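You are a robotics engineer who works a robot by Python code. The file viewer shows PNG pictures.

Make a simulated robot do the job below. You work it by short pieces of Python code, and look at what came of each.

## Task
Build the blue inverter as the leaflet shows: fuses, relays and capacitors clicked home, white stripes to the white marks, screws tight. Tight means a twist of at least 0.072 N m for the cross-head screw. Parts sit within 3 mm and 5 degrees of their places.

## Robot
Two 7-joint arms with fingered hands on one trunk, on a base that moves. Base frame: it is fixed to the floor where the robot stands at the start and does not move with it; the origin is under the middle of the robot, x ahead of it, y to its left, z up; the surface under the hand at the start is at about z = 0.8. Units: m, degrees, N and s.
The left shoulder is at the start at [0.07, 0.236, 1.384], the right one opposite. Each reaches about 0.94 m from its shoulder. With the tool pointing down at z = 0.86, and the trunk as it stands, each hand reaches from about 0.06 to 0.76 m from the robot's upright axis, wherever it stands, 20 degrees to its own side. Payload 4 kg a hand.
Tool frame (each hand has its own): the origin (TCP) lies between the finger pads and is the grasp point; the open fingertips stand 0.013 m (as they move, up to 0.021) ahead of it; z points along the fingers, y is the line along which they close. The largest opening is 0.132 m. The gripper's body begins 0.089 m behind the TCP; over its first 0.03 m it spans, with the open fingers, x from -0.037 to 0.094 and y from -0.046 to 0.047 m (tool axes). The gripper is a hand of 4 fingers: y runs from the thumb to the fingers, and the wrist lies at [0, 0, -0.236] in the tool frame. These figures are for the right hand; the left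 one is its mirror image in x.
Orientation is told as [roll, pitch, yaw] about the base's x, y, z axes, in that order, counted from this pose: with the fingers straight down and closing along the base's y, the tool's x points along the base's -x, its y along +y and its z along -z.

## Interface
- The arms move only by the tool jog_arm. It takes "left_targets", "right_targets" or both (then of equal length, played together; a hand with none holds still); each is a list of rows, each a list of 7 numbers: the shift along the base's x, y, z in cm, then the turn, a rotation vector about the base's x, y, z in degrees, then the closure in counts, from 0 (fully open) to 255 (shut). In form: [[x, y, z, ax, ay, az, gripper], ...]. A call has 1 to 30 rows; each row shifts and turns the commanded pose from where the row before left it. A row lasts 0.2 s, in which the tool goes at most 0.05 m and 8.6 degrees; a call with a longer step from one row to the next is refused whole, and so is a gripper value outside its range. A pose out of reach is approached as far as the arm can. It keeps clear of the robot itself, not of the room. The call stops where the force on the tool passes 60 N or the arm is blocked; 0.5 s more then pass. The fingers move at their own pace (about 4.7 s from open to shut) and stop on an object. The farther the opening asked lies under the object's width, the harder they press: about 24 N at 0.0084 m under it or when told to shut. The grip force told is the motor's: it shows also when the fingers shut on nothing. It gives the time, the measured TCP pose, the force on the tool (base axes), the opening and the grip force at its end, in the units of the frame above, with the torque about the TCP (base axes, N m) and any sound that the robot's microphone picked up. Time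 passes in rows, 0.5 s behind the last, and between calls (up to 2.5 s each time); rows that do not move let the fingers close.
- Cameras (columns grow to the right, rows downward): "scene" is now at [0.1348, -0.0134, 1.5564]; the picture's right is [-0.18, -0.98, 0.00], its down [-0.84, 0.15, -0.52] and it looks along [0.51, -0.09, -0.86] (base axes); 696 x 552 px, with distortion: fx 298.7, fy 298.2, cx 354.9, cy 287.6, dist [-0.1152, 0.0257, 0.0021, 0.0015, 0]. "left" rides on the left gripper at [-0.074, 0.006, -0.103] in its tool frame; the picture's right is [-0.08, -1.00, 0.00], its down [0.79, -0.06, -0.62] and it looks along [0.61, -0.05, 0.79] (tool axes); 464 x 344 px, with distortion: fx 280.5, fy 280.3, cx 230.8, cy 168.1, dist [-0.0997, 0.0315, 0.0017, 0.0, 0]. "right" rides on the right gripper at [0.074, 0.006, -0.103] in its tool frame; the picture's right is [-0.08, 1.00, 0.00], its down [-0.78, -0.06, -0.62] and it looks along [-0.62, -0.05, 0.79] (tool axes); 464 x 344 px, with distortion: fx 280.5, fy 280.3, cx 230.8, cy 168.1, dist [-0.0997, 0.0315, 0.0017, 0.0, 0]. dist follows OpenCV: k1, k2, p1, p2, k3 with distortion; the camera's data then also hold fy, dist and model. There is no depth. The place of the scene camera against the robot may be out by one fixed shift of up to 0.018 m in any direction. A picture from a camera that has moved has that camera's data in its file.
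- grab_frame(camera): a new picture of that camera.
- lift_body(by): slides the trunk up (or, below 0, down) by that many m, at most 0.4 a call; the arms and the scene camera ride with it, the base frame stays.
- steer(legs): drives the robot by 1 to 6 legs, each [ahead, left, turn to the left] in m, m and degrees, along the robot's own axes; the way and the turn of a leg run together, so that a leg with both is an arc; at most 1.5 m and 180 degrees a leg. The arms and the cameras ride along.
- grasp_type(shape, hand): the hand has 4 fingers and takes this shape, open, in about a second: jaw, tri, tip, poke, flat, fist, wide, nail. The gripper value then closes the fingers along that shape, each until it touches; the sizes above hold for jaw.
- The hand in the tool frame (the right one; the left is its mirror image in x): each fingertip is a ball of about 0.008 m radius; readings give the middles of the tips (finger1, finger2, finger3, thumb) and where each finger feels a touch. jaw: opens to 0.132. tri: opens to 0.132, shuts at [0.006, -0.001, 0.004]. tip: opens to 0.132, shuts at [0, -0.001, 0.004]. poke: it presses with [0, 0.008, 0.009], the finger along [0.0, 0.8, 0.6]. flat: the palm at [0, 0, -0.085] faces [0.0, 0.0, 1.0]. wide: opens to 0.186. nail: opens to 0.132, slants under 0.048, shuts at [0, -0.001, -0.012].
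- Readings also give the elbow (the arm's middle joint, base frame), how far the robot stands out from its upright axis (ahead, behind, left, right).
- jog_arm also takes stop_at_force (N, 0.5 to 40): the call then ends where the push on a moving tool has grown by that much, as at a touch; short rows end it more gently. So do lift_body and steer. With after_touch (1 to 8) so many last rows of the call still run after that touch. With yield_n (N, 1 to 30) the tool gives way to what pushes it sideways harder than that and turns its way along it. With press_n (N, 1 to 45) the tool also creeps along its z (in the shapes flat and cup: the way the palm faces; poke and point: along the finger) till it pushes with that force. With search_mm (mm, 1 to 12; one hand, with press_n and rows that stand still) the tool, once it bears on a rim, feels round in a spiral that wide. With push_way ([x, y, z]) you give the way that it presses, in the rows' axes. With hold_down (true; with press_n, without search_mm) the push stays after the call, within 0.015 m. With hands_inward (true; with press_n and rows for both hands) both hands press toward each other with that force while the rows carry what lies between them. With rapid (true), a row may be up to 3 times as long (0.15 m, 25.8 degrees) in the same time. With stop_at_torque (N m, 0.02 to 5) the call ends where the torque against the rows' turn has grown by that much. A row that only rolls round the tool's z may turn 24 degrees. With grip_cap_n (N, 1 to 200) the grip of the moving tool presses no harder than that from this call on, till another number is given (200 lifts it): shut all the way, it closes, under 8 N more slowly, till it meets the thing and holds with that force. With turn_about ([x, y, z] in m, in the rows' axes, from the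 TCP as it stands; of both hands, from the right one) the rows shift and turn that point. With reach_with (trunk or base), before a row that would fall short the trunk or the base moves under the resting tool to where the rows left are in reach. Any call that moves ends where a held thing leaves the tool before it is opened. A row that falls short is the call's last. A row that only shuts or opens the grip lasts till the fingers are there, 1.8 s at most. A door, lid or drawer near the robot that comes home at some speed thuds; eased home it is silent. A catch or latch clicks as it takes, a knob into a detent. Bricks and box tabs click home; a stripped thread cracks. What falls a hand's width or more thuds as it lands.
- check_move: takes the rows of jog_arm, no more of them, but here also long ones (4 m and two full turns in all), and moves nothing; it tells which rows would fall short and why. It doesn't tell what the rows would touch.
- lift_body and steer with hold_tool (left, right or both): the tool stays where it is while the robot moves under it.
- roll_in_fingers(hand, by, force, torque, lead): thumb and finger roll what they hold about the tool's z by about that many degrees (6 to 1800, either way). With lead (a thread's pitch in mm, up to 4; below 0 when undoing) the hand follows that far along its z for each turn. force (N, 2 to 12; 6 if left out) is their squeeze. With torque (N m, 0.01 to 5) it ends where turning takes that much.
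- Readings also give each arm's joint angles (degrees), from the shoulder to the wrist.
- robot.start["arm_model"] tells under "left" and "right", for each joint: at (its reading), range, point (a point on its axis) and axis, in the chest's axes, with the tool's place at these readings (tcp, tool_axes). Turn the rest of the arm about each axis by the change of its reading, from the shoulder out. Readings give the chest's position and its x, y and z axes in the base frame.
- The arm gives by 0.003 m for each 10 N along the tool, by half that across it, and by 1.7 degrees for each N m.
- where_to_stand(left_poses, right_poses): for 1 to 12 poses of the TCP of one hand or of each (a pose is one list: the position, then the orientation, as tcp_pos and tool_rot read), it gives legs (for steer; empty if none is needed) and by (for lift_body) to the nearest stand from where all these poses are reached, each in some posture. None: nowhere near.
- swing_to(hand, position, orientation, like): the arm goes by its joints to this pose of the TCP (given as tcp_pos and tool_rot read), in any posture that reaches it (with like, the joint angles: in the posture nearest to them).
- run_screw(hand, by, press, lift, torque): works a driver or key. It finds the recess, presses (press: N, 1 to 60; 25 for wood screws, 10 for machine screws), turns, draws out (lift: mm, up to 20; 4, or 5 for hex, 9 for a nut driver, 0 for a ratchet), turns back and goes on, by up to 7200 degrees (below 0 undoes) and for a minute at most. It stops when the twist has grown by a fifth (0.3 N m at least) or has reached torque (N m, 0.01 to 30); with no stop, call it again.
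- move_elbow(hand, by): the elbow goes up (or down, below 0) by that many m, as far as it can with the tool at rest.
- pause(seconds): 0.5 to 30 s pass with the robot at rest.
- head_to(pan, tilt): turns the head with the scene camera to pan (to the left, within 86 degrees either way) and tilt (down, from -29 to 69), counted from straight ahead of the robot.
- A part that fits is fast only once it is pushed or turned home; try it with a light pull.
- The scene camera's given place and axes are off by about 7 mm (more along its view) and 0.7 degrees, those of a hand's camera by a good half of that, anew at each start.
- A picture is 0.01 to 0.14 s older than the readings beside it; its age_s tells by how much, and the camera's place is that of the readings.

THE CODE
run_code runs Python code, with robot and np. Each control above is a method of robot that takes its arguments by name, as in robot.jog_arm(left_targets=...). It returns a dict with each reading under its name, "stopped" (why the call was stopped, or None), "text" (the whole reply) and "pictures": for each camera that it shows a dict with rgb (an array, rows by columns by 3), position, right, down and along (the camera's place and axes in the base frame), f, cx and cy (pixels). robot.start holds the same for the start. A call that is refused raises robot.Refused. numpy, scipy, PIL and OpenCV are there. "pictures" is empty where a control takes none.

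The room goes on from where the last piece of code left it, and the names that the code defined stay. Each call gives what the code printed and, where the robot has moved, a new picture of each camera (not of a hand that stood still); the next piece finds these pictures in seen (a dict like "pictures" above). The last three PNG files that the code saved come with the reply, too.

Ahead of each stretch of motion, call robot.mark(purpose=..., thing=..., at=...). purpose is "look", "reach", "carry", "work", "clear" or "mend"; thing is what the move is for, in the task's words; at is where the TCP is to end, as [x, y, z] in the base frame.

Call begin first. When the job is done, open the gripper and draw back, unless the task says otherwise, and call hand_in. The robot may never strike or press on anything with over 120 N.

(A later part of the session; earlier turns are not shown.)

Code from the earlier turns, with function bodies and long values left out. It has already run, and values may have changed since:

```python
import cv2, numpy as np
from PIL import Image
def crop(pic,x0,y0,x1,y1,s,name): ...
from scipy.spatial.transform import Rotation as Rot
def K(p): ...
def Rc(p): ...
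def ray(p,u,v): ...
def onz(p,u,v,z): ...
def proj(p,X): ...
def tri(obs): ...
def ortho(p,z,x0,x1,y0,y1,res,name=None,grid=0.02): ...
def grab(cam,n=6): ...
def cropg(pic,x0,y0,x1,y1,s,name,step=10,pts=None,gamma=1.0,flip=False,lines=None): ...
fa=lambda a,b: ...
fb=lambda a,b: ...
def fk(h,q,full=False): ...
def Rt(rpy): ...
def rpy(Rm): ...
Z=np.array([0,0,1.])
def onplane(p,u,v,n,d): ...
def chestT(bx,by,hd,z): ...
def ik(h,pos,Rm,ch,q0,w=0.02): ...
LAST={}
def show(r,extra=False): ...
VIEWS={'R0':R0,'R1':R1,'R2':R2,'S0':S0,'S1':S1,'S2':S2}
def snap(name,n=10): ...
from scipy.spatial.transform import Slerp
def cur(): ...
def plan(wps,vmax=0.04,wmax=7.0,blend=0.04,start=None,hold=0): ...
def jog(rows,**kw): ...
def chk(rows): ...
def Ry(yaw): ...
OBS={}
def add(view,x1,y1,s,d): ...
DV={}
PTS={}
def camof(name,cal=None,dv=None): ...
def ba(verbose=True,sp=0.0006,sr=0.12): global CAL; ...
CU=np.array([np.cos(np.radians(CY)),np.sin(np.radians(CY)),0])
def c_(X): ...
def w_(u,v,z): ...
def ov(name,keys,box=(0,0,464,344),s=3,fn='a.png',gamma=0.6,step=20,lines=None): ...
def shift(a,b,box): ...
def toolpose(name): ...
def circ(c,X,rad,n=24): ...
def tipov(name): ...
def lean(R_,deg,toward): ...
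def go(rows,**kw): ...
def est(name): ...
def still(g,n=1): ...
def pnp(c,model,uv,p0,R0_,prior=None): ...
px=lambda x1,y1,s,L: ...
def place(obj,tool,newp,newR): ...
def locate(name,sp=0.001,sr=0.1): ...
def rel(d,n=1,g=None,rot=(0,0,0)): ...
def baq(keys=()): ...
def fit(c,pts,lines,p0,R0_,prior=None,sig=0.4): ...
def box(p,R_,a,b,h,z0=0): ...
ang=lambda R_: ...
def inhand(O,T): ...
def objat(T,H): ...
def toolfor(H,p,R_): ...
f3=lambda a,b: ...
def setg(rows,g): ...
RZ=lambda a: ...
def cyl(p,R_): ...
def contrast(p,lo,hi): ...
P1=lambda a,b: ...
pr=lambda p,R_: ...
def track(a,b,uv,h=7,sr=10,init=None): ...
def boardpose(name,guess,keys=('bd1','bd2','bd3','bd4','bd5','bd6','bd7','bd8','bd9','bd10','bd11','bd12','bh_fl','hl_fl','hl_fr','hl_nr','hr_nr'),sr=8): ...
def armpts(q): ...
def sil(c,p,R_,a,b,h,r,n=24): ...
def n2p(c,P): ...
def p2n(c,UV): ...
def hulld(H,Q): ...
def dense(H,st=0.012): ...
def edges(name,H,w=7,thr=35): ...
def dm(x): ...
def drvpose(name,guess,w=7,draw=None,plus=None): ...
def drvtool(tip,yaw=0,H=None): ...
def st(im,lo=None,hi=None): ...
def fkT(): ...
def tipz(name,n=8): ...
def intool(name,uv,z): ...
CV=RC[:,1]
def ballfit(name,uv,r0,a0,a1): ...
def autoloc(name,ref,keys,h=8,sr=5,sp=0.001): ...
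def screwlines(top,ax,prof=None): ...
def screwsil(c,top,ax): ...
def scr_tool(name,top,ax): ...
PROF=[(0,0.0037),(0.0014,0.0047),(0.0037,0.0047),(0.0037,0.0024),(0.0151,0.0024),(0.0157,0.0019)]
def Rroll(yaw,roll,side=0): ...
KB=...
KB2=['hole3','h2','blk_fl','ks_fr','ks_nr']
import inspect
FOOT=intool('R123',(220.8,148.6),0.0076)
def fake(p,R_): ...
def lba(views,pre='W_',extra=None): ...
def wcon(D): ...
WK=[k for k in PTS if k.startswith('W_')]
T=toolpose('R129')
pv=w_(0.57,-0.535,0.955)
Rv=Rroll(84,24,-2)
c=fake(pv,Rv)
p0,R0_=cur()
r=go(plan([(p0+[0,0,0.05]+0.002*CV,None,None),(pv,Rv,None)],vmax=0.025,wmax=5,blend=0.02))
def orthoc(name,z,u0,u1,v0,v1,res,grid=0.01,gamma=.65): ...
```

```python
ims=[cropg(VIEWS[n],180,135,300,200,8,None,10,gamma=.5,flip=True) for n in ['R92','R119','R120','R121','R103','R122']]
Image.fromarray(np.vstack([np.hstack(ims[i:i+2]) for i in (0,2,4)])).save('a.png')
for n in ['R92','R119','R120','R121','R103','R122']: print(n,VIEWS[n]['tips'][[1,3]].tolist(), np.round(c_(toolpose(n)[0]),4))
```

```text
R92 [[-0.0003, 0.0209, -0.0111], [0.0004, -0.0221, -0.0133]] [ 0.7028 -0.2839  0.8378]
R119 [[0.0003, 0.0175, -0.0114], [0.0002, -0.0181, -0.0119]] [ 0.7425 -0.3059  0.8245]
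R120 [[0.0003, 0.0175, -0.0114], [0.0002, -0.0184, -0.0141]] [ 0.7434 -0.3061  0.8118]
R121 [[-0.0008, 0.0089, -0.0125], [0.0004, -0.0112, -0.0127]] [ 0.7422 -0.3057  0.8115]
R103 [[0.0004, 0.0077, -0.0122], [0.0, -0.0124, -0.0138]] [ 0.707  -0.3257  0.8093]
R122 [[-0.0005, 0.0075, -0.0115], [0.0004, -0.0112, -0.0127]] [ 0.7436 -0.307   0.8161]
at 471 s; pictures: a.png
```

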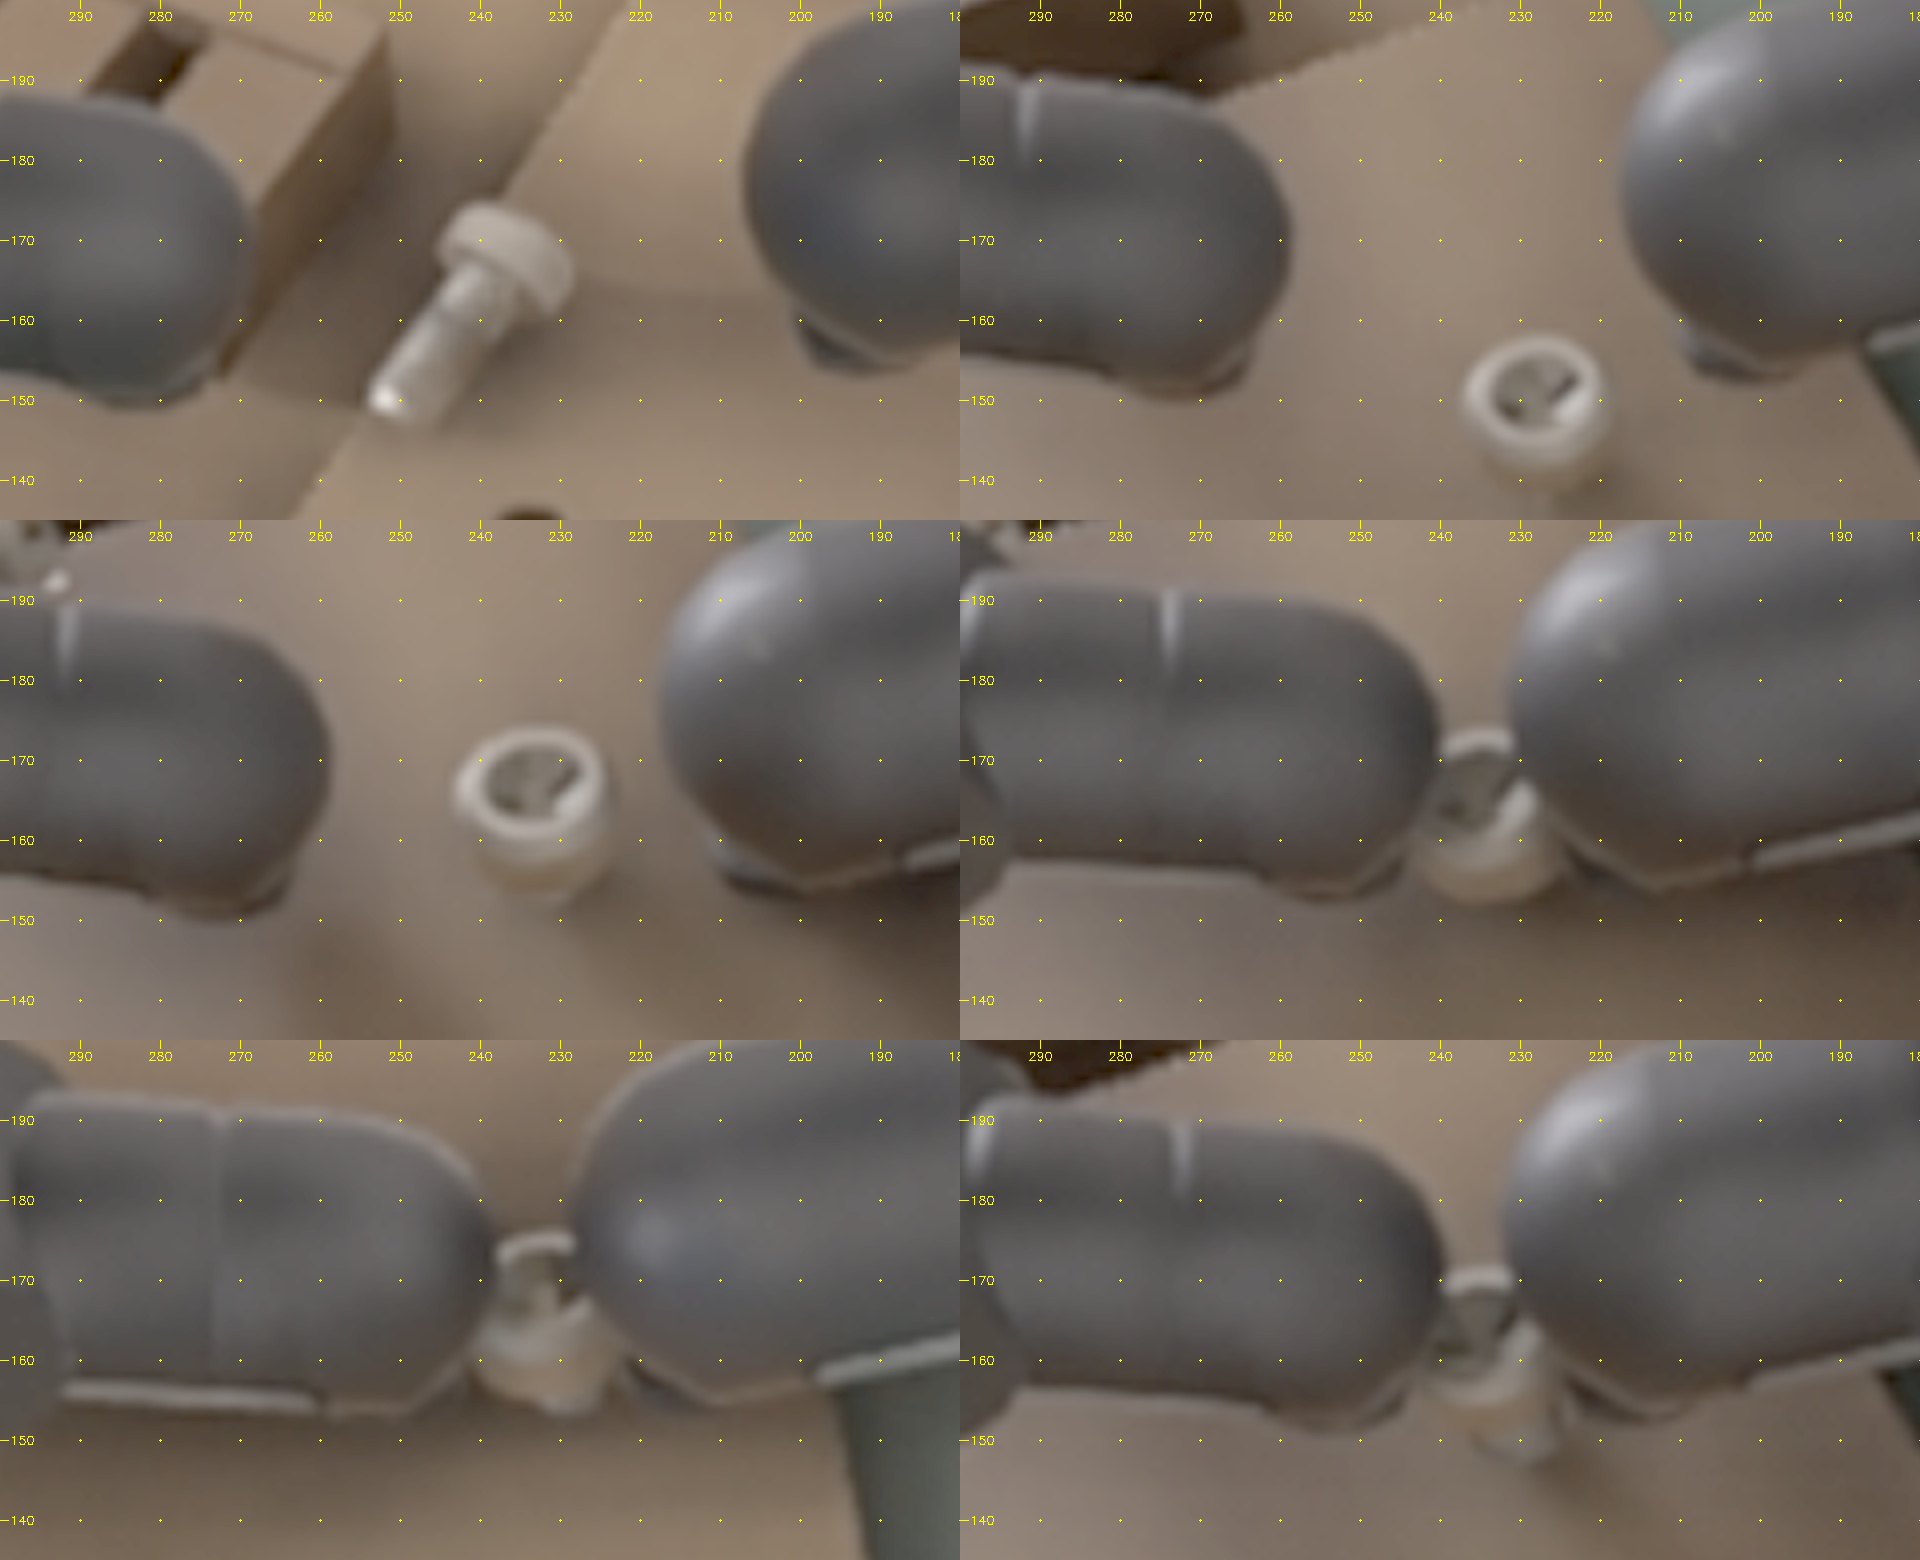

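```python
LH=w_(0.7235,-0.2733,0.8168)
Rp=Rroll(14,8.5); CG=np.array([0,-0.0005,-0.0062])
pp=LH-Rp@CG; print(np.round(c_(pp),4))
rows=plan([(w_(0.69,-0.34,0.94),Rroll(30,12),225),(pp+[0,0,0.055],Rp,225),(pp+[0,0,0.017],Rp,225)],vmax=0.035,wmax=7,blend=0.04)
r=go(rows)
snap('R131'); print(KB,KB2); ov('R131',list(set(KB+KB2))+[LH],(130,60,350,230),6,fn='a.png')
```

```text
[ 0.7235 -0.2719  0.8107]
t 474.7 stop None | tcp [0.7688, -0.0691, 0.8284] [8.2, 0.0, 14.0] F [-0.2, 0.1, 0.1] T [0.0, 0.01, 0.0] open 0.0148 gf 0.0
   q [-13.9, 119.7, -36.5, 91.9, -30.5, 33.4, 43.4] elbow [0.5362, -0.1504, 1.3169] v -0.282 chest [0.0589, 0.1451, 1.1717]
   >> right joints allow a turn about the tool's z of: [150.0, -260.0]
   >> stops so far: 1
['hole1', 'hole3', 'h2', 'blk_fr', 'blk_fl', 'blk_nl', 'blk_nr'] ['hole3', 'h2', 'blk_fl', 'ks_fr', 'ks_nr']
at 475 s; pictures: scene, right, a.png
```

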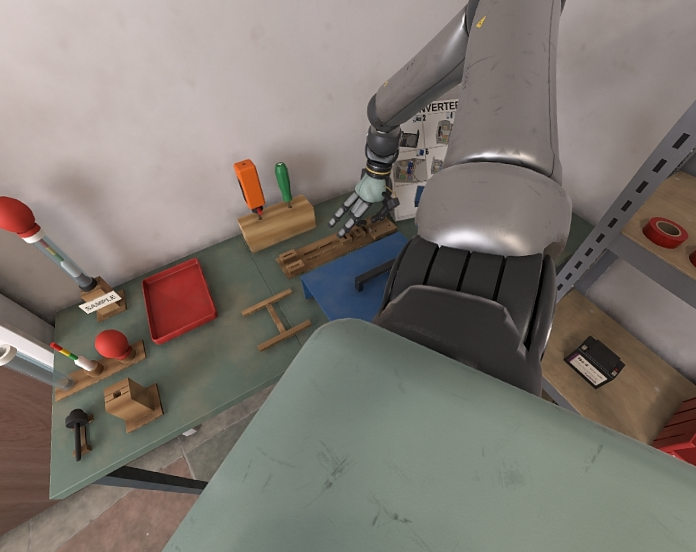

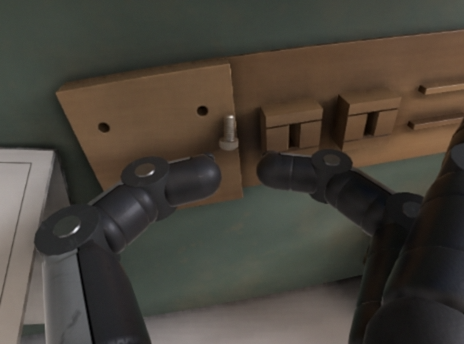

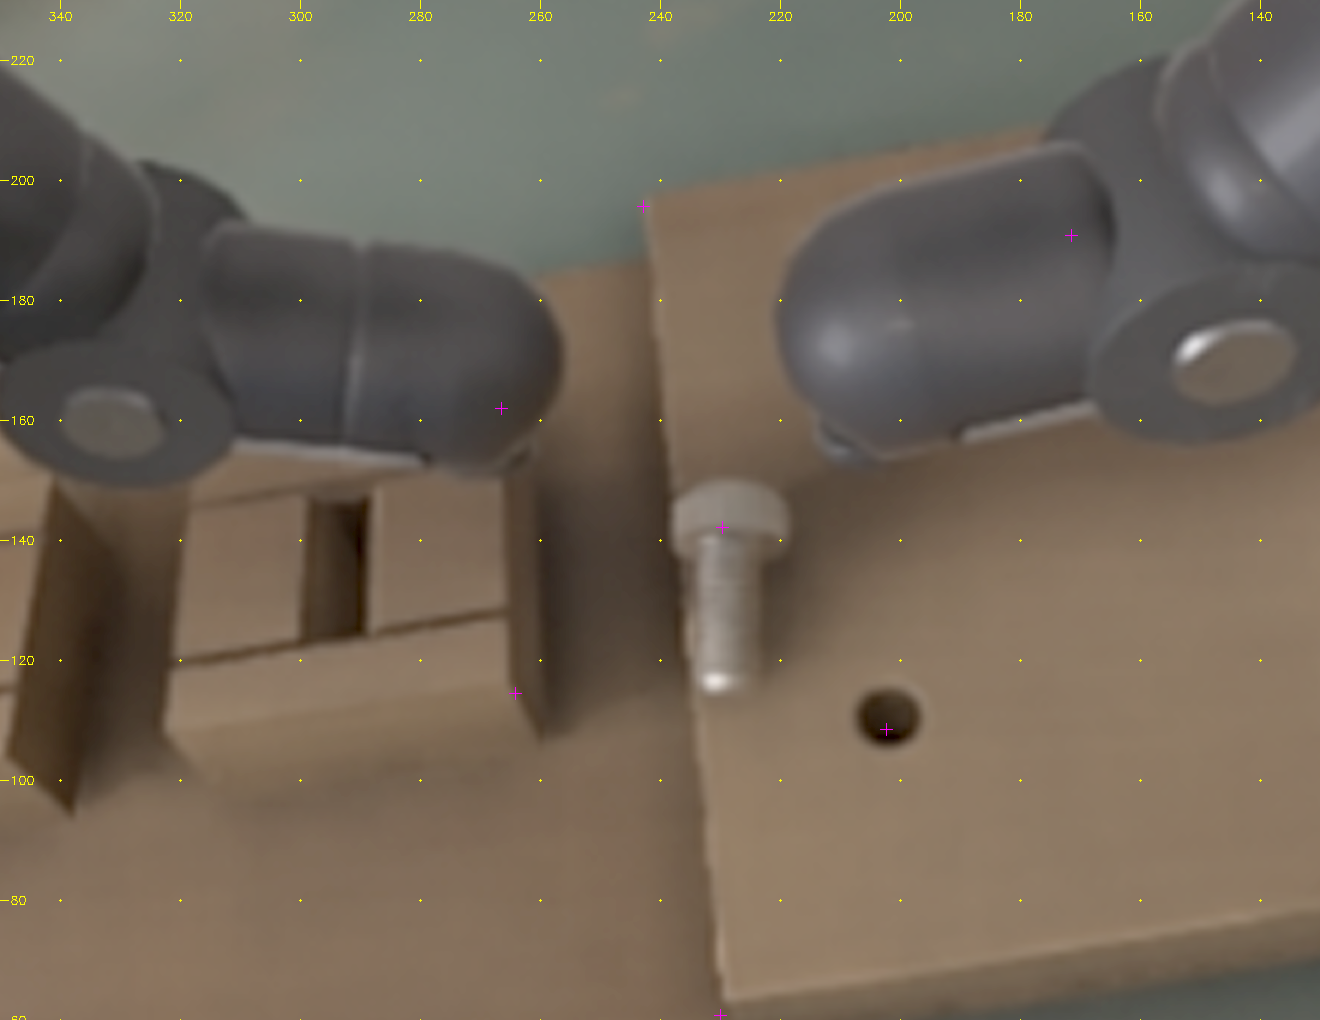

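```python
add('R131',350,230,6,{'hole1':(889,717),'blk_fl':(644,199),'blk_nl':(724,1003),'ks_nr':(518,683)})
def darkc(name,uv,h=9):
    g=cv2.cvtColor(VIEWS[name]['rgb'],cv2.COLOR_RGB2GRAY).astype(float); x,y=int(round(uv[0])),int(round(uv[1]))
    A=g[y-h:y+h+1,x-h:x+h+1]; bg=np.median(A); w=np.clip((bg*0.85-A)/(bg*0.35),0,1); Y,X=np.mgrid[-h:h+1,-h:h+1]
    return (x+(w*X).sum()/w.sum(),y+(w*Y).sum()/w.sum())
OBS[('R131','hole3')]=darkc('R131',(104,127)); print(darkc('R131',(202,110)),OBS[('R131','hole1')])
T=locate('R131'); c=camof('R131')
hc=onz(c,350-731/6,230-520/6,0.8169); ft=onz(c,350-725/6,230-680/6,0.8147); print(np.round(c_(hc),4),np.round(c_(ft),4),np.round(c_(T[0]),4))
ax=(ft-hc)/np.linalg.norm(ft-hc); print(np.linalg.norm(ft-hc))
cropg(VIEWS['R131'],190,95,280,185,11,'a.png',10,gamma=.6,flip=True,lines=screwsil(c,hc-ax*0.00185,ax))
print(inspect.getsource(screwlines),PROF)
for n in ['R102','R103','R104','R107','R120','R121']: 
    T_=toolpose(n); hp=(PTS['hole3'] if n<'R110' else PTS['h2']); print(n,n in DV,np.round(T_[1].T@(np.r_[hp[:2],0.8123]-T_[0]),4),np.round(T_[0][2],4))
```

```text
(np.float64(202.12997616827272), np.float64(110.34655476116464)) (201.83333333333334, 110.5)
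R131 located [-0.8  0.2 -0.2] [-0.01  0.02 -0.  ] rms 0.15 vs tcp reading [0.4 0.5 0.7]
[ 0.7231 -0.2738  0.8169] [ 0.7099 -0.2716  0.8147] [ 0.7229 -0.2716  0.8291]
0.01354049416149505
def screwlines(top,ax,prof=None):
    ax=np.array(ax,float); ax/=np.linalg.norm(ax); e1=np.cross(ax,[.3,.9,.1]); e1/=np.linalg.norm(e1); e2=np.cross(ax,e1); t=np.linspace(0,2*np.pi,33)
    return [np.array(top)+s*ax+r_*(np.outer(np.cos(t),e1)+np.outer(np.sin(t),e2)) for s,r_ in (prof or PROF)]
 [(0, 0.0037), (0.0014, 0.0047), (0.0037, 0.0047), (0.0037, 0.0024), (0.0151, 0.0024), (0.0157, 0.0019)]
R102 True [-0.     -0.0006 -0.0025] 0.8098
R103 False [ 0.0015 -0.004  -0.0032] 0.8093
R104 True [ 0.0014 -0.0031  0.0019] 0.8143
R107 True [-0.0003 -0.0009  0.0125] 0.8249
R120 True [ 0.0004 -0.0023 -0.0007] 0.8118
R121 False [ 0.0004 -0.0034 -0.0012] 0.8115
at 475 s; pictures: a.png
```

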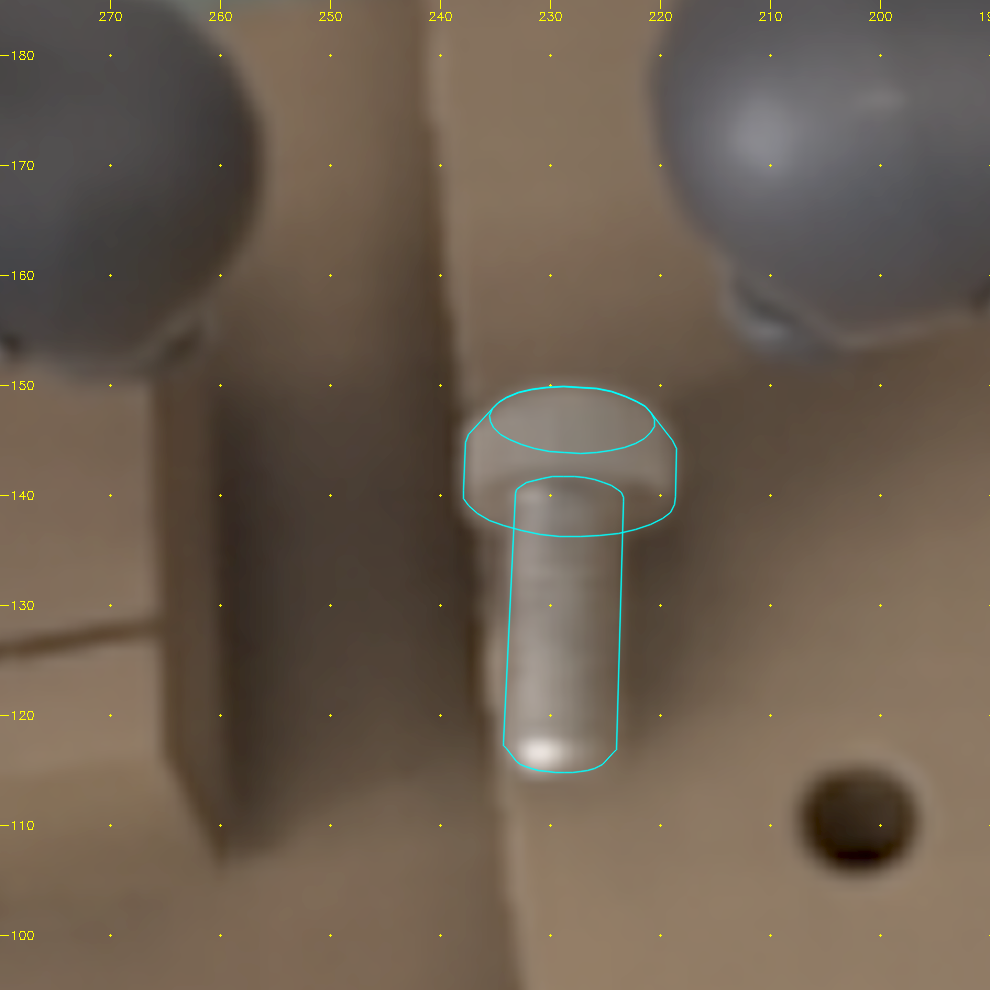

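```python
LH=hc+ax*0.0003; Rp=Rroll(10,7.7); CG=np.array([-0.0006,-0.0008,-0.0054]); pp=LH-Rp@CG; print(np.round(c_(pp),4))
d=pp-T[0]; rv=np.degrees(Rot.from_matrix(Rp@cur()[1].T).as_rotvec()); print(d,rv)
r=jog(rel([d[0],d[1],-0.008],4,rot=rv)+rel([0,0,d[2]+0.008+0.003],4)+rel([0,0,-0.004],5),stop_at_force=2.0)
snap('R132'); KK=['hole1','hole3','blk_fl','blk_nl']; autoloc('R132','R131',KK)
T=toolpose('R132'); print(np.round(c_(T[0]),4),np.round(T[1].T@(LH-T[0]),4))
ov('R132',KK+[LH],(170,90,310,210),8,fn='a.png')
```

```text
[ 0.7224 -0.2722  0.8116]
[-0.0004 -0.0007 -0.0175] [-0.4892 -0.104  -4.    ]
t 477.9 stop stopped in row 13 (right hand): the force on the tool changed by as much as was asked; the commanded pose now lies on the row's line, as far along as the tool got | tcp [0.7694, -0.0692, 0.8126] [8.0, -0.1, 10.0] F [0.4, 0.7, 0.5] T [-0.03, 0.03, 0.01] open 0.0157 gf 0.1
   q [-15.3, 117.9, -35.9, 91.6, -29.9, 31.1, 47.2] elbow [0.5395, -0.1511, 1.3059] v -0.283 chest [0.0589, 0.1453, 1.172]
   >> right_touch: [-, -, -, [0.0, -0.019, -0.0032]]
   >> right joints allow a turn about the tool's z of: [140.0, -260.0]
   >> stops so far: 1
   >> stopped in row 13 (right hand): the force on the tool changed by as much as was asked; the commanded pose now lies on the row's line, as far along as the tool got
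skip blk_fl 0.79
R132 located [-0.8 -0.5  0.3] [-0.03 -0.    0.04] rms 0.19 vs tcp reading [ 0.2 -0.2 -0.1]
[ 0.723  -0.2726  0.8125] [ 0.0001 -0.0006 -0.0045]
at 478 s; pictures: scene, right, a.png
```

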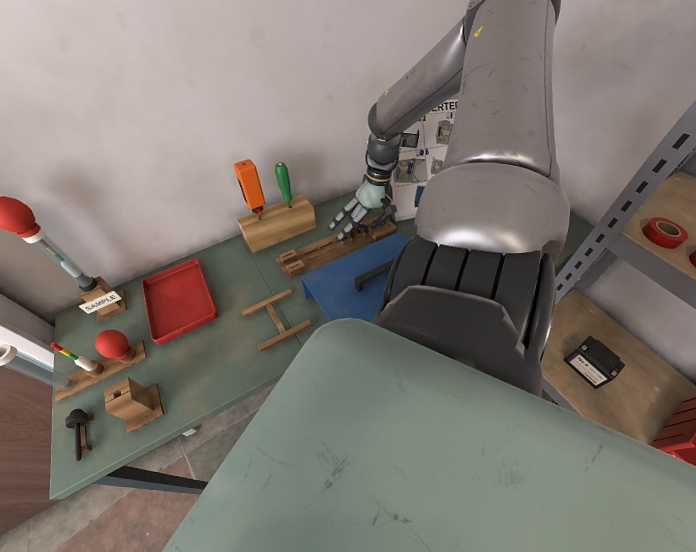

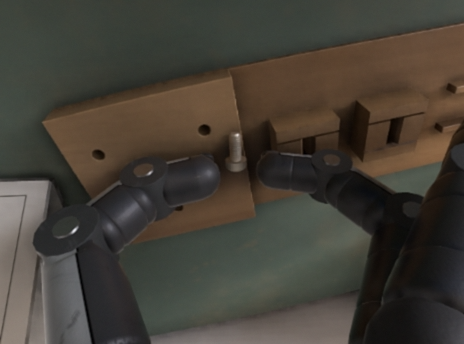

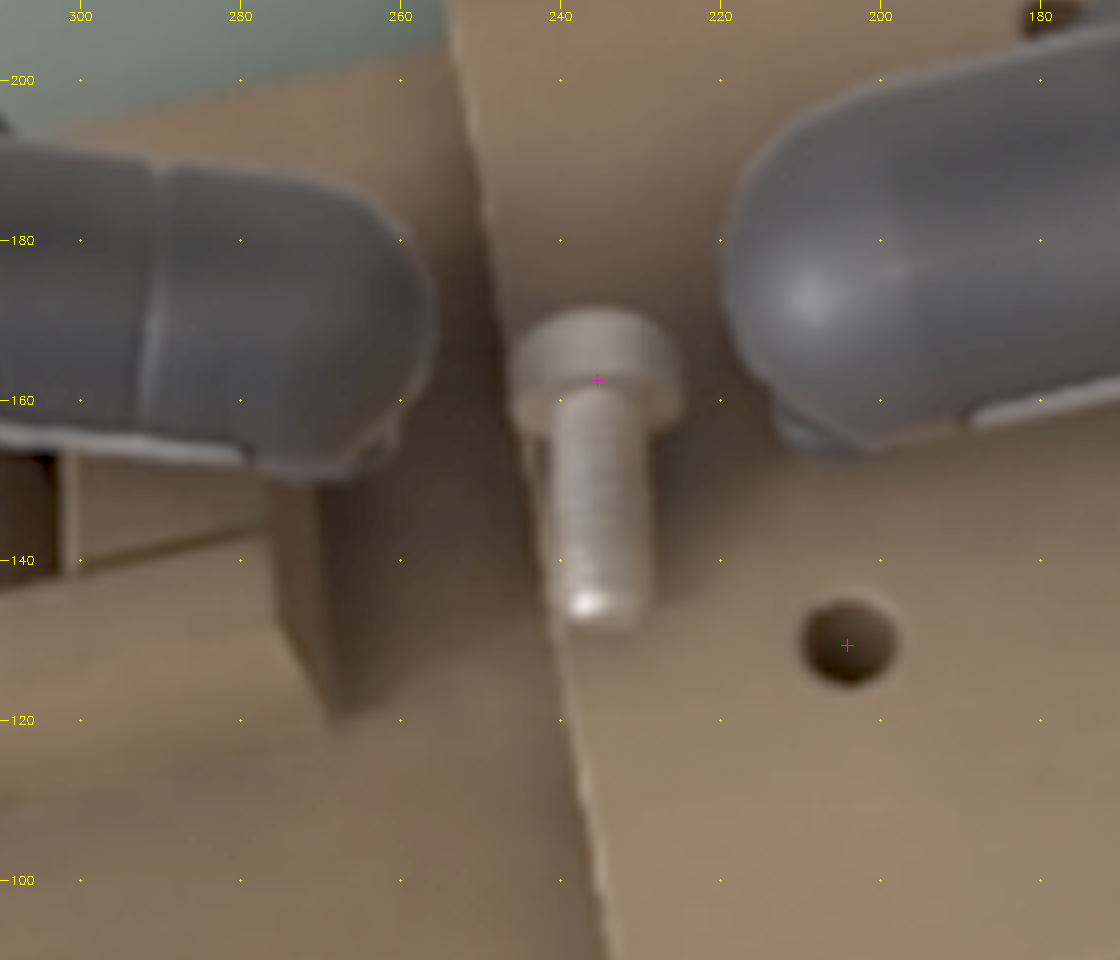

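```python
r=jog(rel([0,0,-0.001],2,g=255)+still(255,1),grip_cap_n=3)
print(LAST['right_fingertips'])
snap('R133'); autoloc('R133','R132',['hole1','hole3','blk_nl'])
T=toolpose('R133'); print(np.round(c_(T[0]),4),np.round(T[1].T@(LH-T[0]),4))
ov('R133',KK+[LH],(170,90,310,210),8,fn='a.png')
```

```text
t 479.6 stop None | tcp [0.7694, -0.0709, 0.8106] [8.0, -0.1, 10.0] F [0.3, -1.3, 1.1] T [-0.01, 0.04, -0.01] open 0.0036 gf 3.1
   q [-15.5, 117.7, -35.6, 91.4, -29.9, 31.0, 47.2] elbow [0.5425, -0.1543, 1.3047] v -0.287 chest [0.059, 0.1452, 1.172]
   >> right_touch: [-, [0.0015, 0.0018, -0.0069], -, [0.001, -0.006, -0.0065]]
   >> right joints allow a turn about the tool's z of: [140.0, -260.0]
   >> stops so far: 1
[[0.0229, 0.0966, -0.0064], [0.0002, 0.0077, -0.012], [-0.0235, 0.0913, -0.0044], [0.0003, -0.012, -0.0131]]
R133 located [-0.1  0.3  0.2] [-0.01 -0.01  0.06] rms 0.21 vs tcp reading [0.7 1.6 0.9]
[ 0.7235 -0.2726  0.8115] [ 0.0006 -0.0005 -0.0055]
at 480 s; pictures: scene, right, a.png
```

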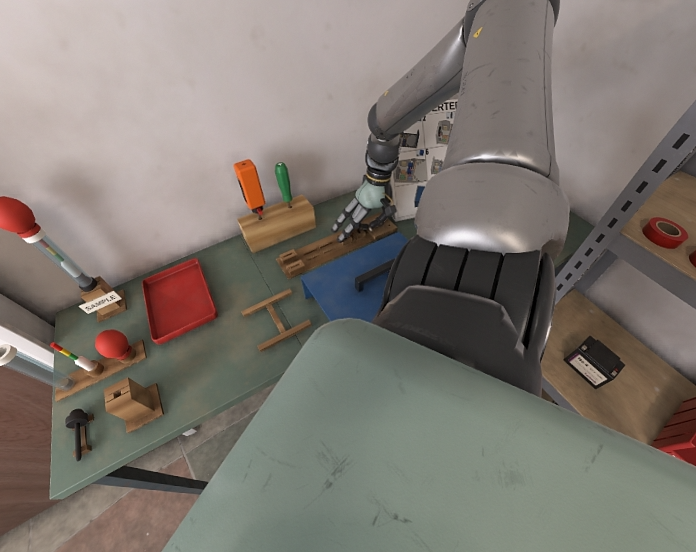

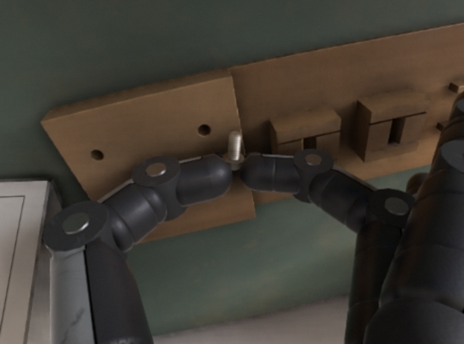

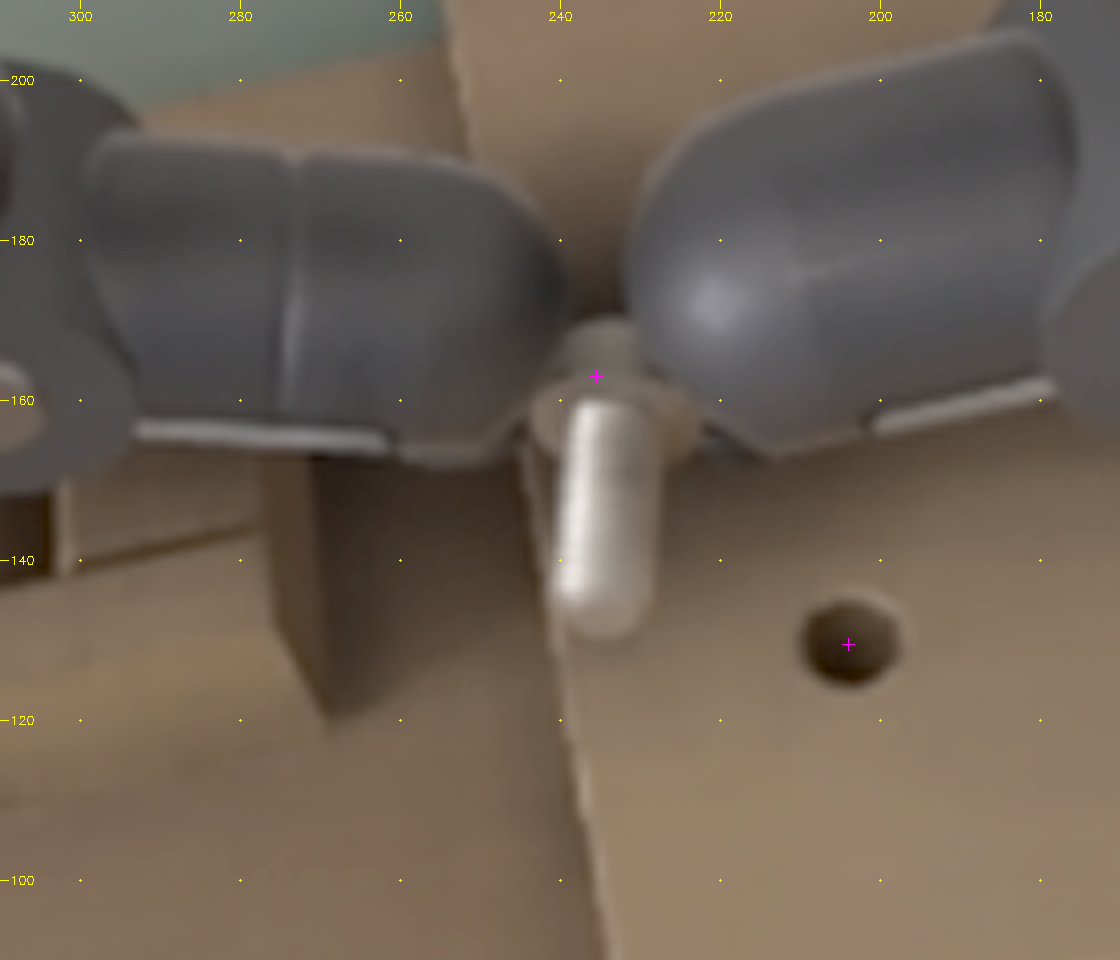

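```python
robot.mark(purpose='mend',thing='third screw: stand it up again in a hole of its block',at=[float(x) for x in w_(0.706,-0.283,0.82)])
r=jog(rel([0,0,0.002],3)+rel(-0.008*CV+[0,0,0.002],6))
print(LAST['right_fingertips'])
snap('R134'); autoloc('R134','R133',['hole3','blk_nl'])
def axt(pitch,yaw): return np.array([np.cos(np.radians(pitch))*np.cos(np.radians(yaw)),np.sin(np.radians(yaw)),np.sin(np.radians(pitch))*np.cos(np.radians(yaw))])
def sv(name,hc,pitch,yaw,box=(205,115,265,185),s=10):
    a=axt(pitch,yaw); return np.hstack([cropg(VIEWS[name],*box,s,None,10,gamma=.55,flip=True),cropg(VIEWS[name],*box,s,None,10,gamma=.55,flip=True,lines=scr_tool(name,np.array(hc)-a*0.00215,a))])
Image.fromarray(np.vstack([sv('R133',(0.0012,-0.0015,-0.0055),3,3),sv('R134',(0.0012,-0.0015,-0.0055),3,3)])).save('a.png')
```

```text
t 481.8 stop None | tcp [0.7718, -0.0775, 0.813] [8.0, -0.1, 10.0] F [0.7, 0.2, -0.3] T [0.02, 0.01, -0.01] open 0.0029 gf 3.0
   q [-14.8, 117.9, -36.8, 90.6, -29.7, 31.9, 46.5] elbow [0.5382, -0.1527, 1.307] v -0.284 chest [0.059, 0.1451, 1.172]
   >> right_touch: [-, [0.0012, 0.0018, -0.0069], -, [0.001, -0.0057, -0.005]]
   >> right joints allow a turn about the tool's z of: [140.0, -260.0]
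   >> stops so far: 1
[[0.0229, 0.0966, -0.0064], [-0.0003, 0.0083, -0.0108], [-0.0221, 0.0911, -0.0038], [0.0003, -0.012, -0.0131]]
R134 located [ 0.1 -0.3  1.3] [-0.03 -0.03  0.05] rms 0.27 vs tcp reading [0.5 0.7 1.6]
at 482 s; pictures: scene, right, a.png
```

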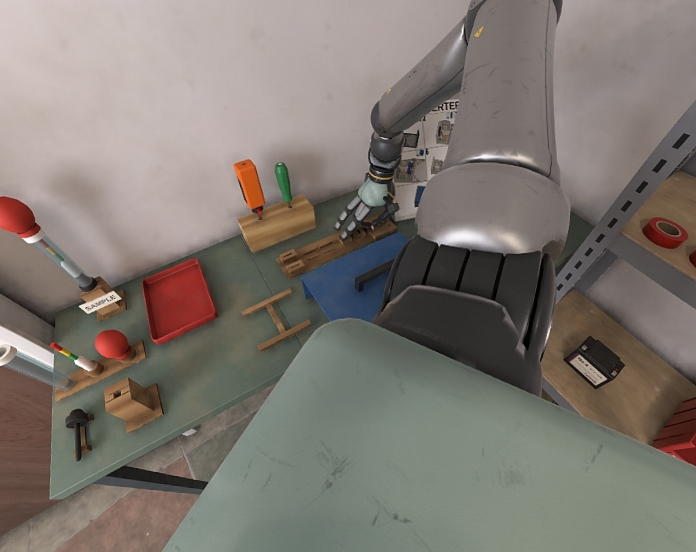

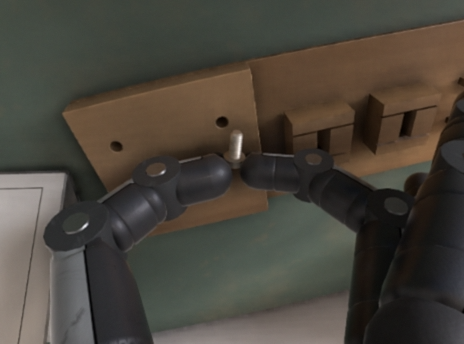

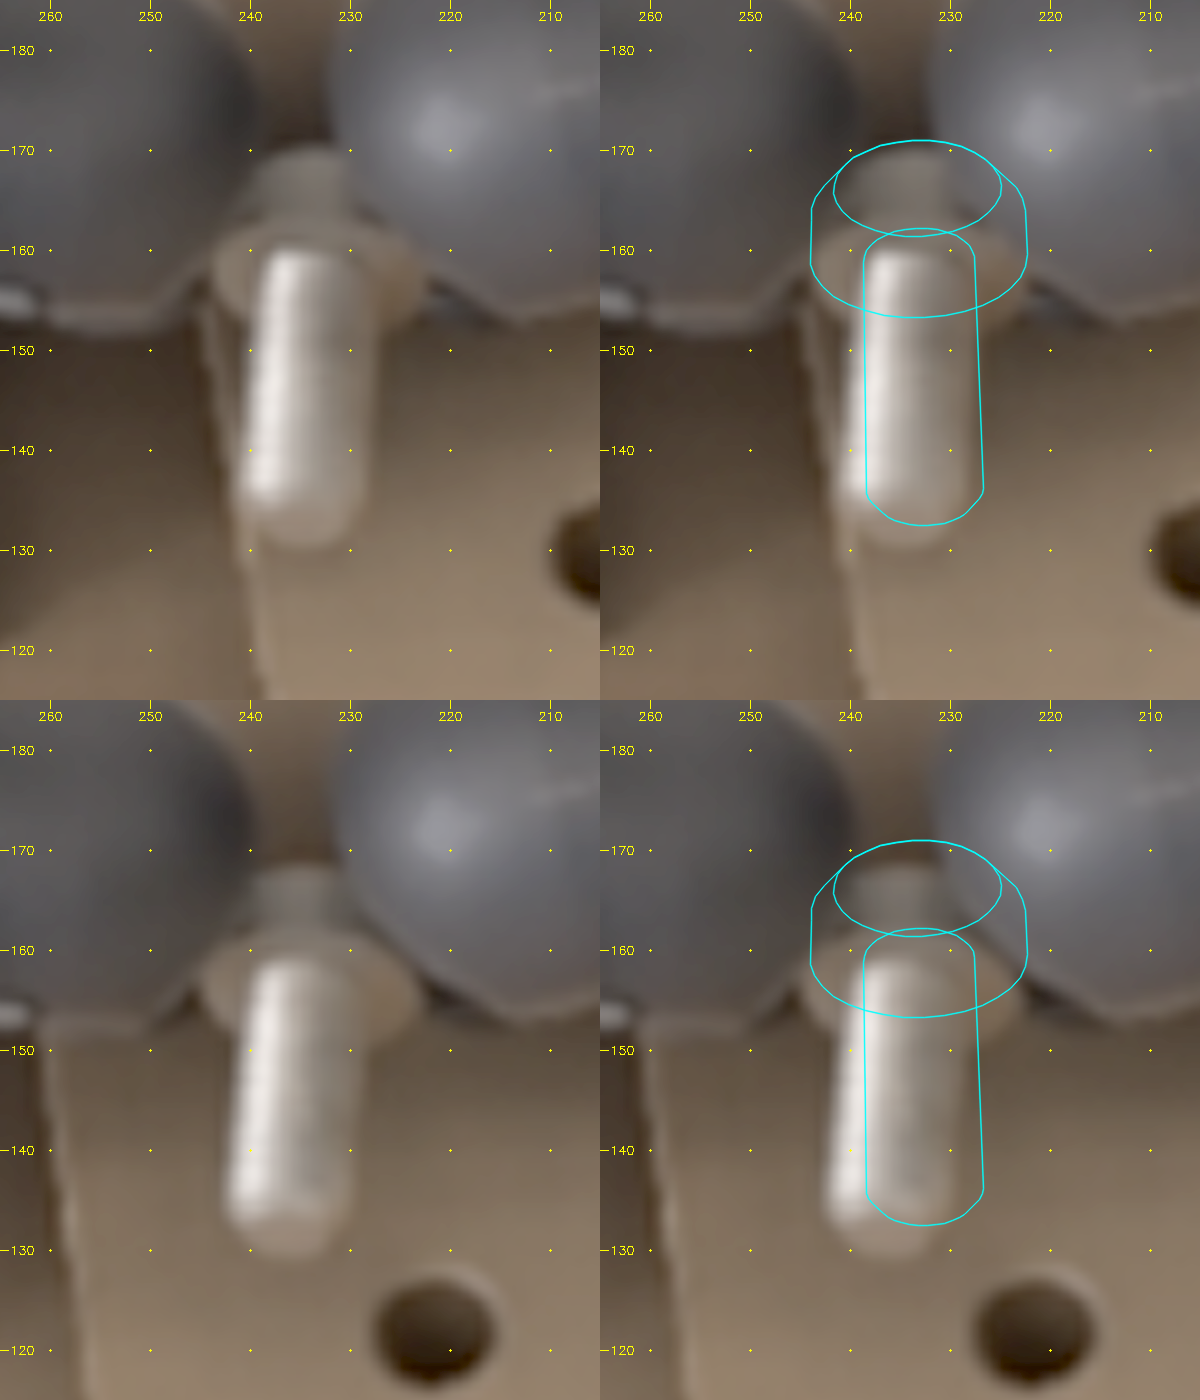

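```python
OB={'table':((0.385,0.916),(-0.9,0.6),(0.7,0.80)),'block':((0.6854,0.7655),(-0.344,-0.2688),(0.8,0.8123)),'plate':((0.686,0.7655),(-0.2688,0.06),(0.8,0.804)),
'hold1':((0.712,0.741),(-0.255,-0.226),(0.8,0.816)),'hold2':((0.712,0.741),(-0.213,-0.184),(0.8,0.816)),'rails':((0.711,0.738),(-0.165,-0.08),(0.8,0.814)),
'lid':((0.43,0.6125),(-0.281,-0.024),(0.8,0.883)),'lwall':((0.3965,0.5867),(-0.342,-0.328),(0.8,0.901)),'rwall':((0.401,0.5811),(-0.596,-0.5857),(0.8,0.8925)),'rbez':((0.3965,0.5867),(-0.6,-0.596),(0.8,0.901)),
'board':((0.411,0.571),(-0.578,-0.474),(0.8,0.8268)),'base':((0.40,0.582),(-0.59,-0.34),(0.8,0.821)),'hsl':((0.457,0.526),(-0.509,-0.492),(0.8,0.861)),'hsr':((0.457,0.526),(-0.561,-0.544),(0.8,0.861)),
'relays':((0.415,0.48),(-0.450,-0.42),(0.8,0.853)),'caps':((0.507,0.569),(-0.448,-0.426),(0.8,0.869)),'trafo':((0.51,0.56),(-0.41,-0.355),(0.8,0.868)),'fuses':((0.41,0.47),(-0.41,-0.37),(0.8,0.86)),
'smallc':((0.428,0.445),(-0.58,-0.512),(0.8,0.845)),'post':((0.28,0.325),(-0.56,-0.514),(0,2.0))}
def handpts(tips=None):
    t=np.array(LAST['right_fingertips'] if tips is None else tips); P=[]
    def seg(nm,a,b,r,n=4): P.extend([(nm,np.array(a)+(np.array(b)-np.array(a))*k/n,r) for k in range(n+1)])
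    o=t[1][1]-0.008; p=t[3][1]+0.011
    seg('f2',t[1],(0,0.0284+o*.8,-0.0176),0.0085); seg('f2m',(0,0.0284+o*.8,-0.0176),(0,0.0476+o*.4,-0.0451),0.0105); seg('f2p',(0,0.0476,-0.0451),(0,0.035,-0.09),0.011)
    seg('th',t[3],(0,-0.0305+p*.8,-0.0197),0.0095); seg('thm',(0,-0.0305+p*.8,-0.0197),(0,-0.0505+p*.4,-0.0464),0.0115); seg('thp',(0,-0.0505,-0.0464),(0,-0.035,-0.09),0.013)
    for i,nm in((0,'f1'),(2,'f3')): seg(nm,t[i],(t[i][0],0.035+(t[i][1]-0.035)*.55,-0.052),0.0085,6); seg(nm+'p',(t[i][0],0.035+(t[i][1]-0.035)*.55,-0.052),(t[i][0],0.035,-0.09),0.011)
    for x in(-0.037,0,0.04):
        for y in(-0.046,0,0.047): seg('body',(x,y,-0.089),(x,y,-0.14),0.0,2)
    for y in(-0.025,0.006,0.035): seg('cam',(0.094,y,-0.089),(0.094,y,-0.135),0.0,2); P.append(('cam',np.array([0.065,y,-0.089]),0))
    seg('wrist',(0,0,-0.16),(0,0,-0.26),0.05)
    return P
def clear(p,R_,P=None,n=4):
    P=P or handpts(); best={}
    for nm,x,r_ in P:
        W=p+R_@x; X=c_(W)
        for k,b in OB.items():
            lo=np.array([a[0] for a in b]);hi=np.array([a[1] for a in b]); q=np.maximum(lo-X,X-hi); d=(np.linalg.norm(np.maximum(q,0)) if q.max()>0 else q.max())-r_
            if d<best.get((nm,k),9): best[(nm,k)]=d
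        nrm=np.array([-0.872,0,0.49]); d=max((W-[0.788,0,0.8])@nrm,W[1]+0.154)-r_
        if d<best.get((nm,'leaflet'),9): best[(nm,'leaflet')]=d
    return [(a,b,round(d*1e3,1)) for (a,b),d in sorted(best.items(),key=lambda t:t[1])[:n]]
HC=np.array([0.0018,-0.0012,-0.0043]); AX=axt(2,8)
Image.fromarray(sv('R134',HC,2,8)).save('a.png')
Rw=Rroll(19,7); Rw=Rot.from_rotvec(Rw[:,1]*np.radians(-35)).as_matrix()@Rw
a=Rw@AX; print('axis',np.round(c_(a),3),np.degrees(np.arcsin(-a[2])))
up=Z-a*(a@Z); up/=np.linalg.norm(up); FE=Rw@HC+a*0.0133+up*0.0022
pw=w_(0.7655+0.003,-0.285,0.8088)-FE; print(np.round(c_(pw),4))
print(clear(pw,Rw,n=7)); print(clear(pw-0.003*CU,Rw)); print(clear(pw-0.008*CU+[0,0,0.005],Rw)); print(clear(pw-0.015*CU+[0,0,0.007],Rw,n=7))
T=toolpose('R134'); Rmid=Slerp([0,1],Rot.from_matrix([T[1],Rw]))(0.45).as_matrix()
wps=[(T[0]+[0,0,0.008]+0.006*CU,None,None),(w_(0.765,-0.284,0.831),Rmid,None),(pw+[0,0,0.012]+0.002*CU,Rw,None)]
rows=plan(wps,vmax=0.006,wmax=2.5,blend=0.01,start=T)
def sim(rows,start):
    p,R_=start; out=[]
    for r_ in rows: p=p+np.array(r_[:3])/100; R_=Rot.from_rotvec(np.radians(r_[3:6])).as_matrix()@R_; out.append((p,R_))
    return out
for p,R_ in sim(rows,T)[::2]: print(np.round(c_(p+R_@(HC+AX*0.0135)),4),clear(p,R_,n=2))
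chk(rows); print(np.round(c_(PTS['blk_fl']),4),np.round(c_(PTS['blk_fr']),4))
```

```text
axis [-0.802  0.162 -0.575] 35.0684804241148
[ 0.7843 -0.2857  0.8123]
[('f1', 'plate', np.float64(3.8)), ('f1', 'hold2', np.float64(3.9)), ('thm', 'block', np.float64(4.0)), ('th', 'block', np.float64(5.4)), ('f2', 'block', np.float64(7.4)), ('f1', 'table', np.float64(7.8)), ('f2m', 'block', np.float64(10.7))]
[('f1', 'hold2', np.float64(1.4)), ('thm', 'block', np.float64(2.3)), ('th', 'block', np.float64(3.1)), ('f1', 'plate', np.float64(3.8))]
[('f1', 'hold2', np.float64(0.2)), ('th', 'block', np.float64(5.0)), ('thm', 'block', np.float64(5.8)), ('f2', 'block', np.float64(7.1))]
[('f1', 'hold2', np.float64(-1.2)), ('cam', 'lid', np.float64(0.9)), ('th', 'block', np.float64(6.5)), ('thm', 'block', np.float64(7.7)), ('f2', 'block', np.float64(8.5)), ('f1', 'plate', np.float64(10.8)), ('thp', 'leaflet', np.float64(10.9))]
[ 0.7099 -0.2788  0.8202] [('th', 'block', np.float64(5.9)), ('f2', 'block', np.float64(7.4))]
[ 0.718  -0.2792  0.8266] [('th', 'block', np.float64(12.5)), ('f2', 'block', np.float64(14.0))]
[ 0.7276 -0.2803  0.8281] [('thp', 'leaflet', np.float64(11.7)), ('thm', 'leaflet', np.float64(12.8))]
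[ 0.7383 -0.2816  0.8294] [('thp', 'leaflet', np.float64(12.9)), ('thm', 'leaflet', np.float64(14.0))]
[ 0.7491 -0.2828  0.8294] [('thp', 'leaflet', np.float64(14.1)), ('thm', 'leaflet', np.float64(15.2))]
[ 0.7547 -0.2834  0.8275] [('thp', 'leaflet', np.float64(14.4)), ('thm', 'leaflet', np.float64(15.5))]
[ 0.7602 -0.284   0.8248] [('f1', 'hold2', np.float64(14.3)), ('thp', 'leaflet', np.float64(14.7))]
[ 0.7658 -0.2846  0.8218] [('f1', 'hold2', np.float64(12.6)), ('thp', 'leaflet', np.float64(15.0))]
[ 0.7708 -0.2851  0.8193] [('f1', 'hold2', np.float64(12.3)), ('thm', 'block', np.float64(15.3))]
18 rows: every row is in reach
right fingertips at the last pose, as now bent (base frame): [[0.781, 0.017, 0.828], [0.825, -0.062, 0.834], [0.82, 0.023, 0.851], [0.831, -0.081, 0.833]]
[ 0.7656 -0.2692  0.812 ] [ 0.7655 -0.3442  0.8124]
at 482 s; pictures: scene, a.png
```

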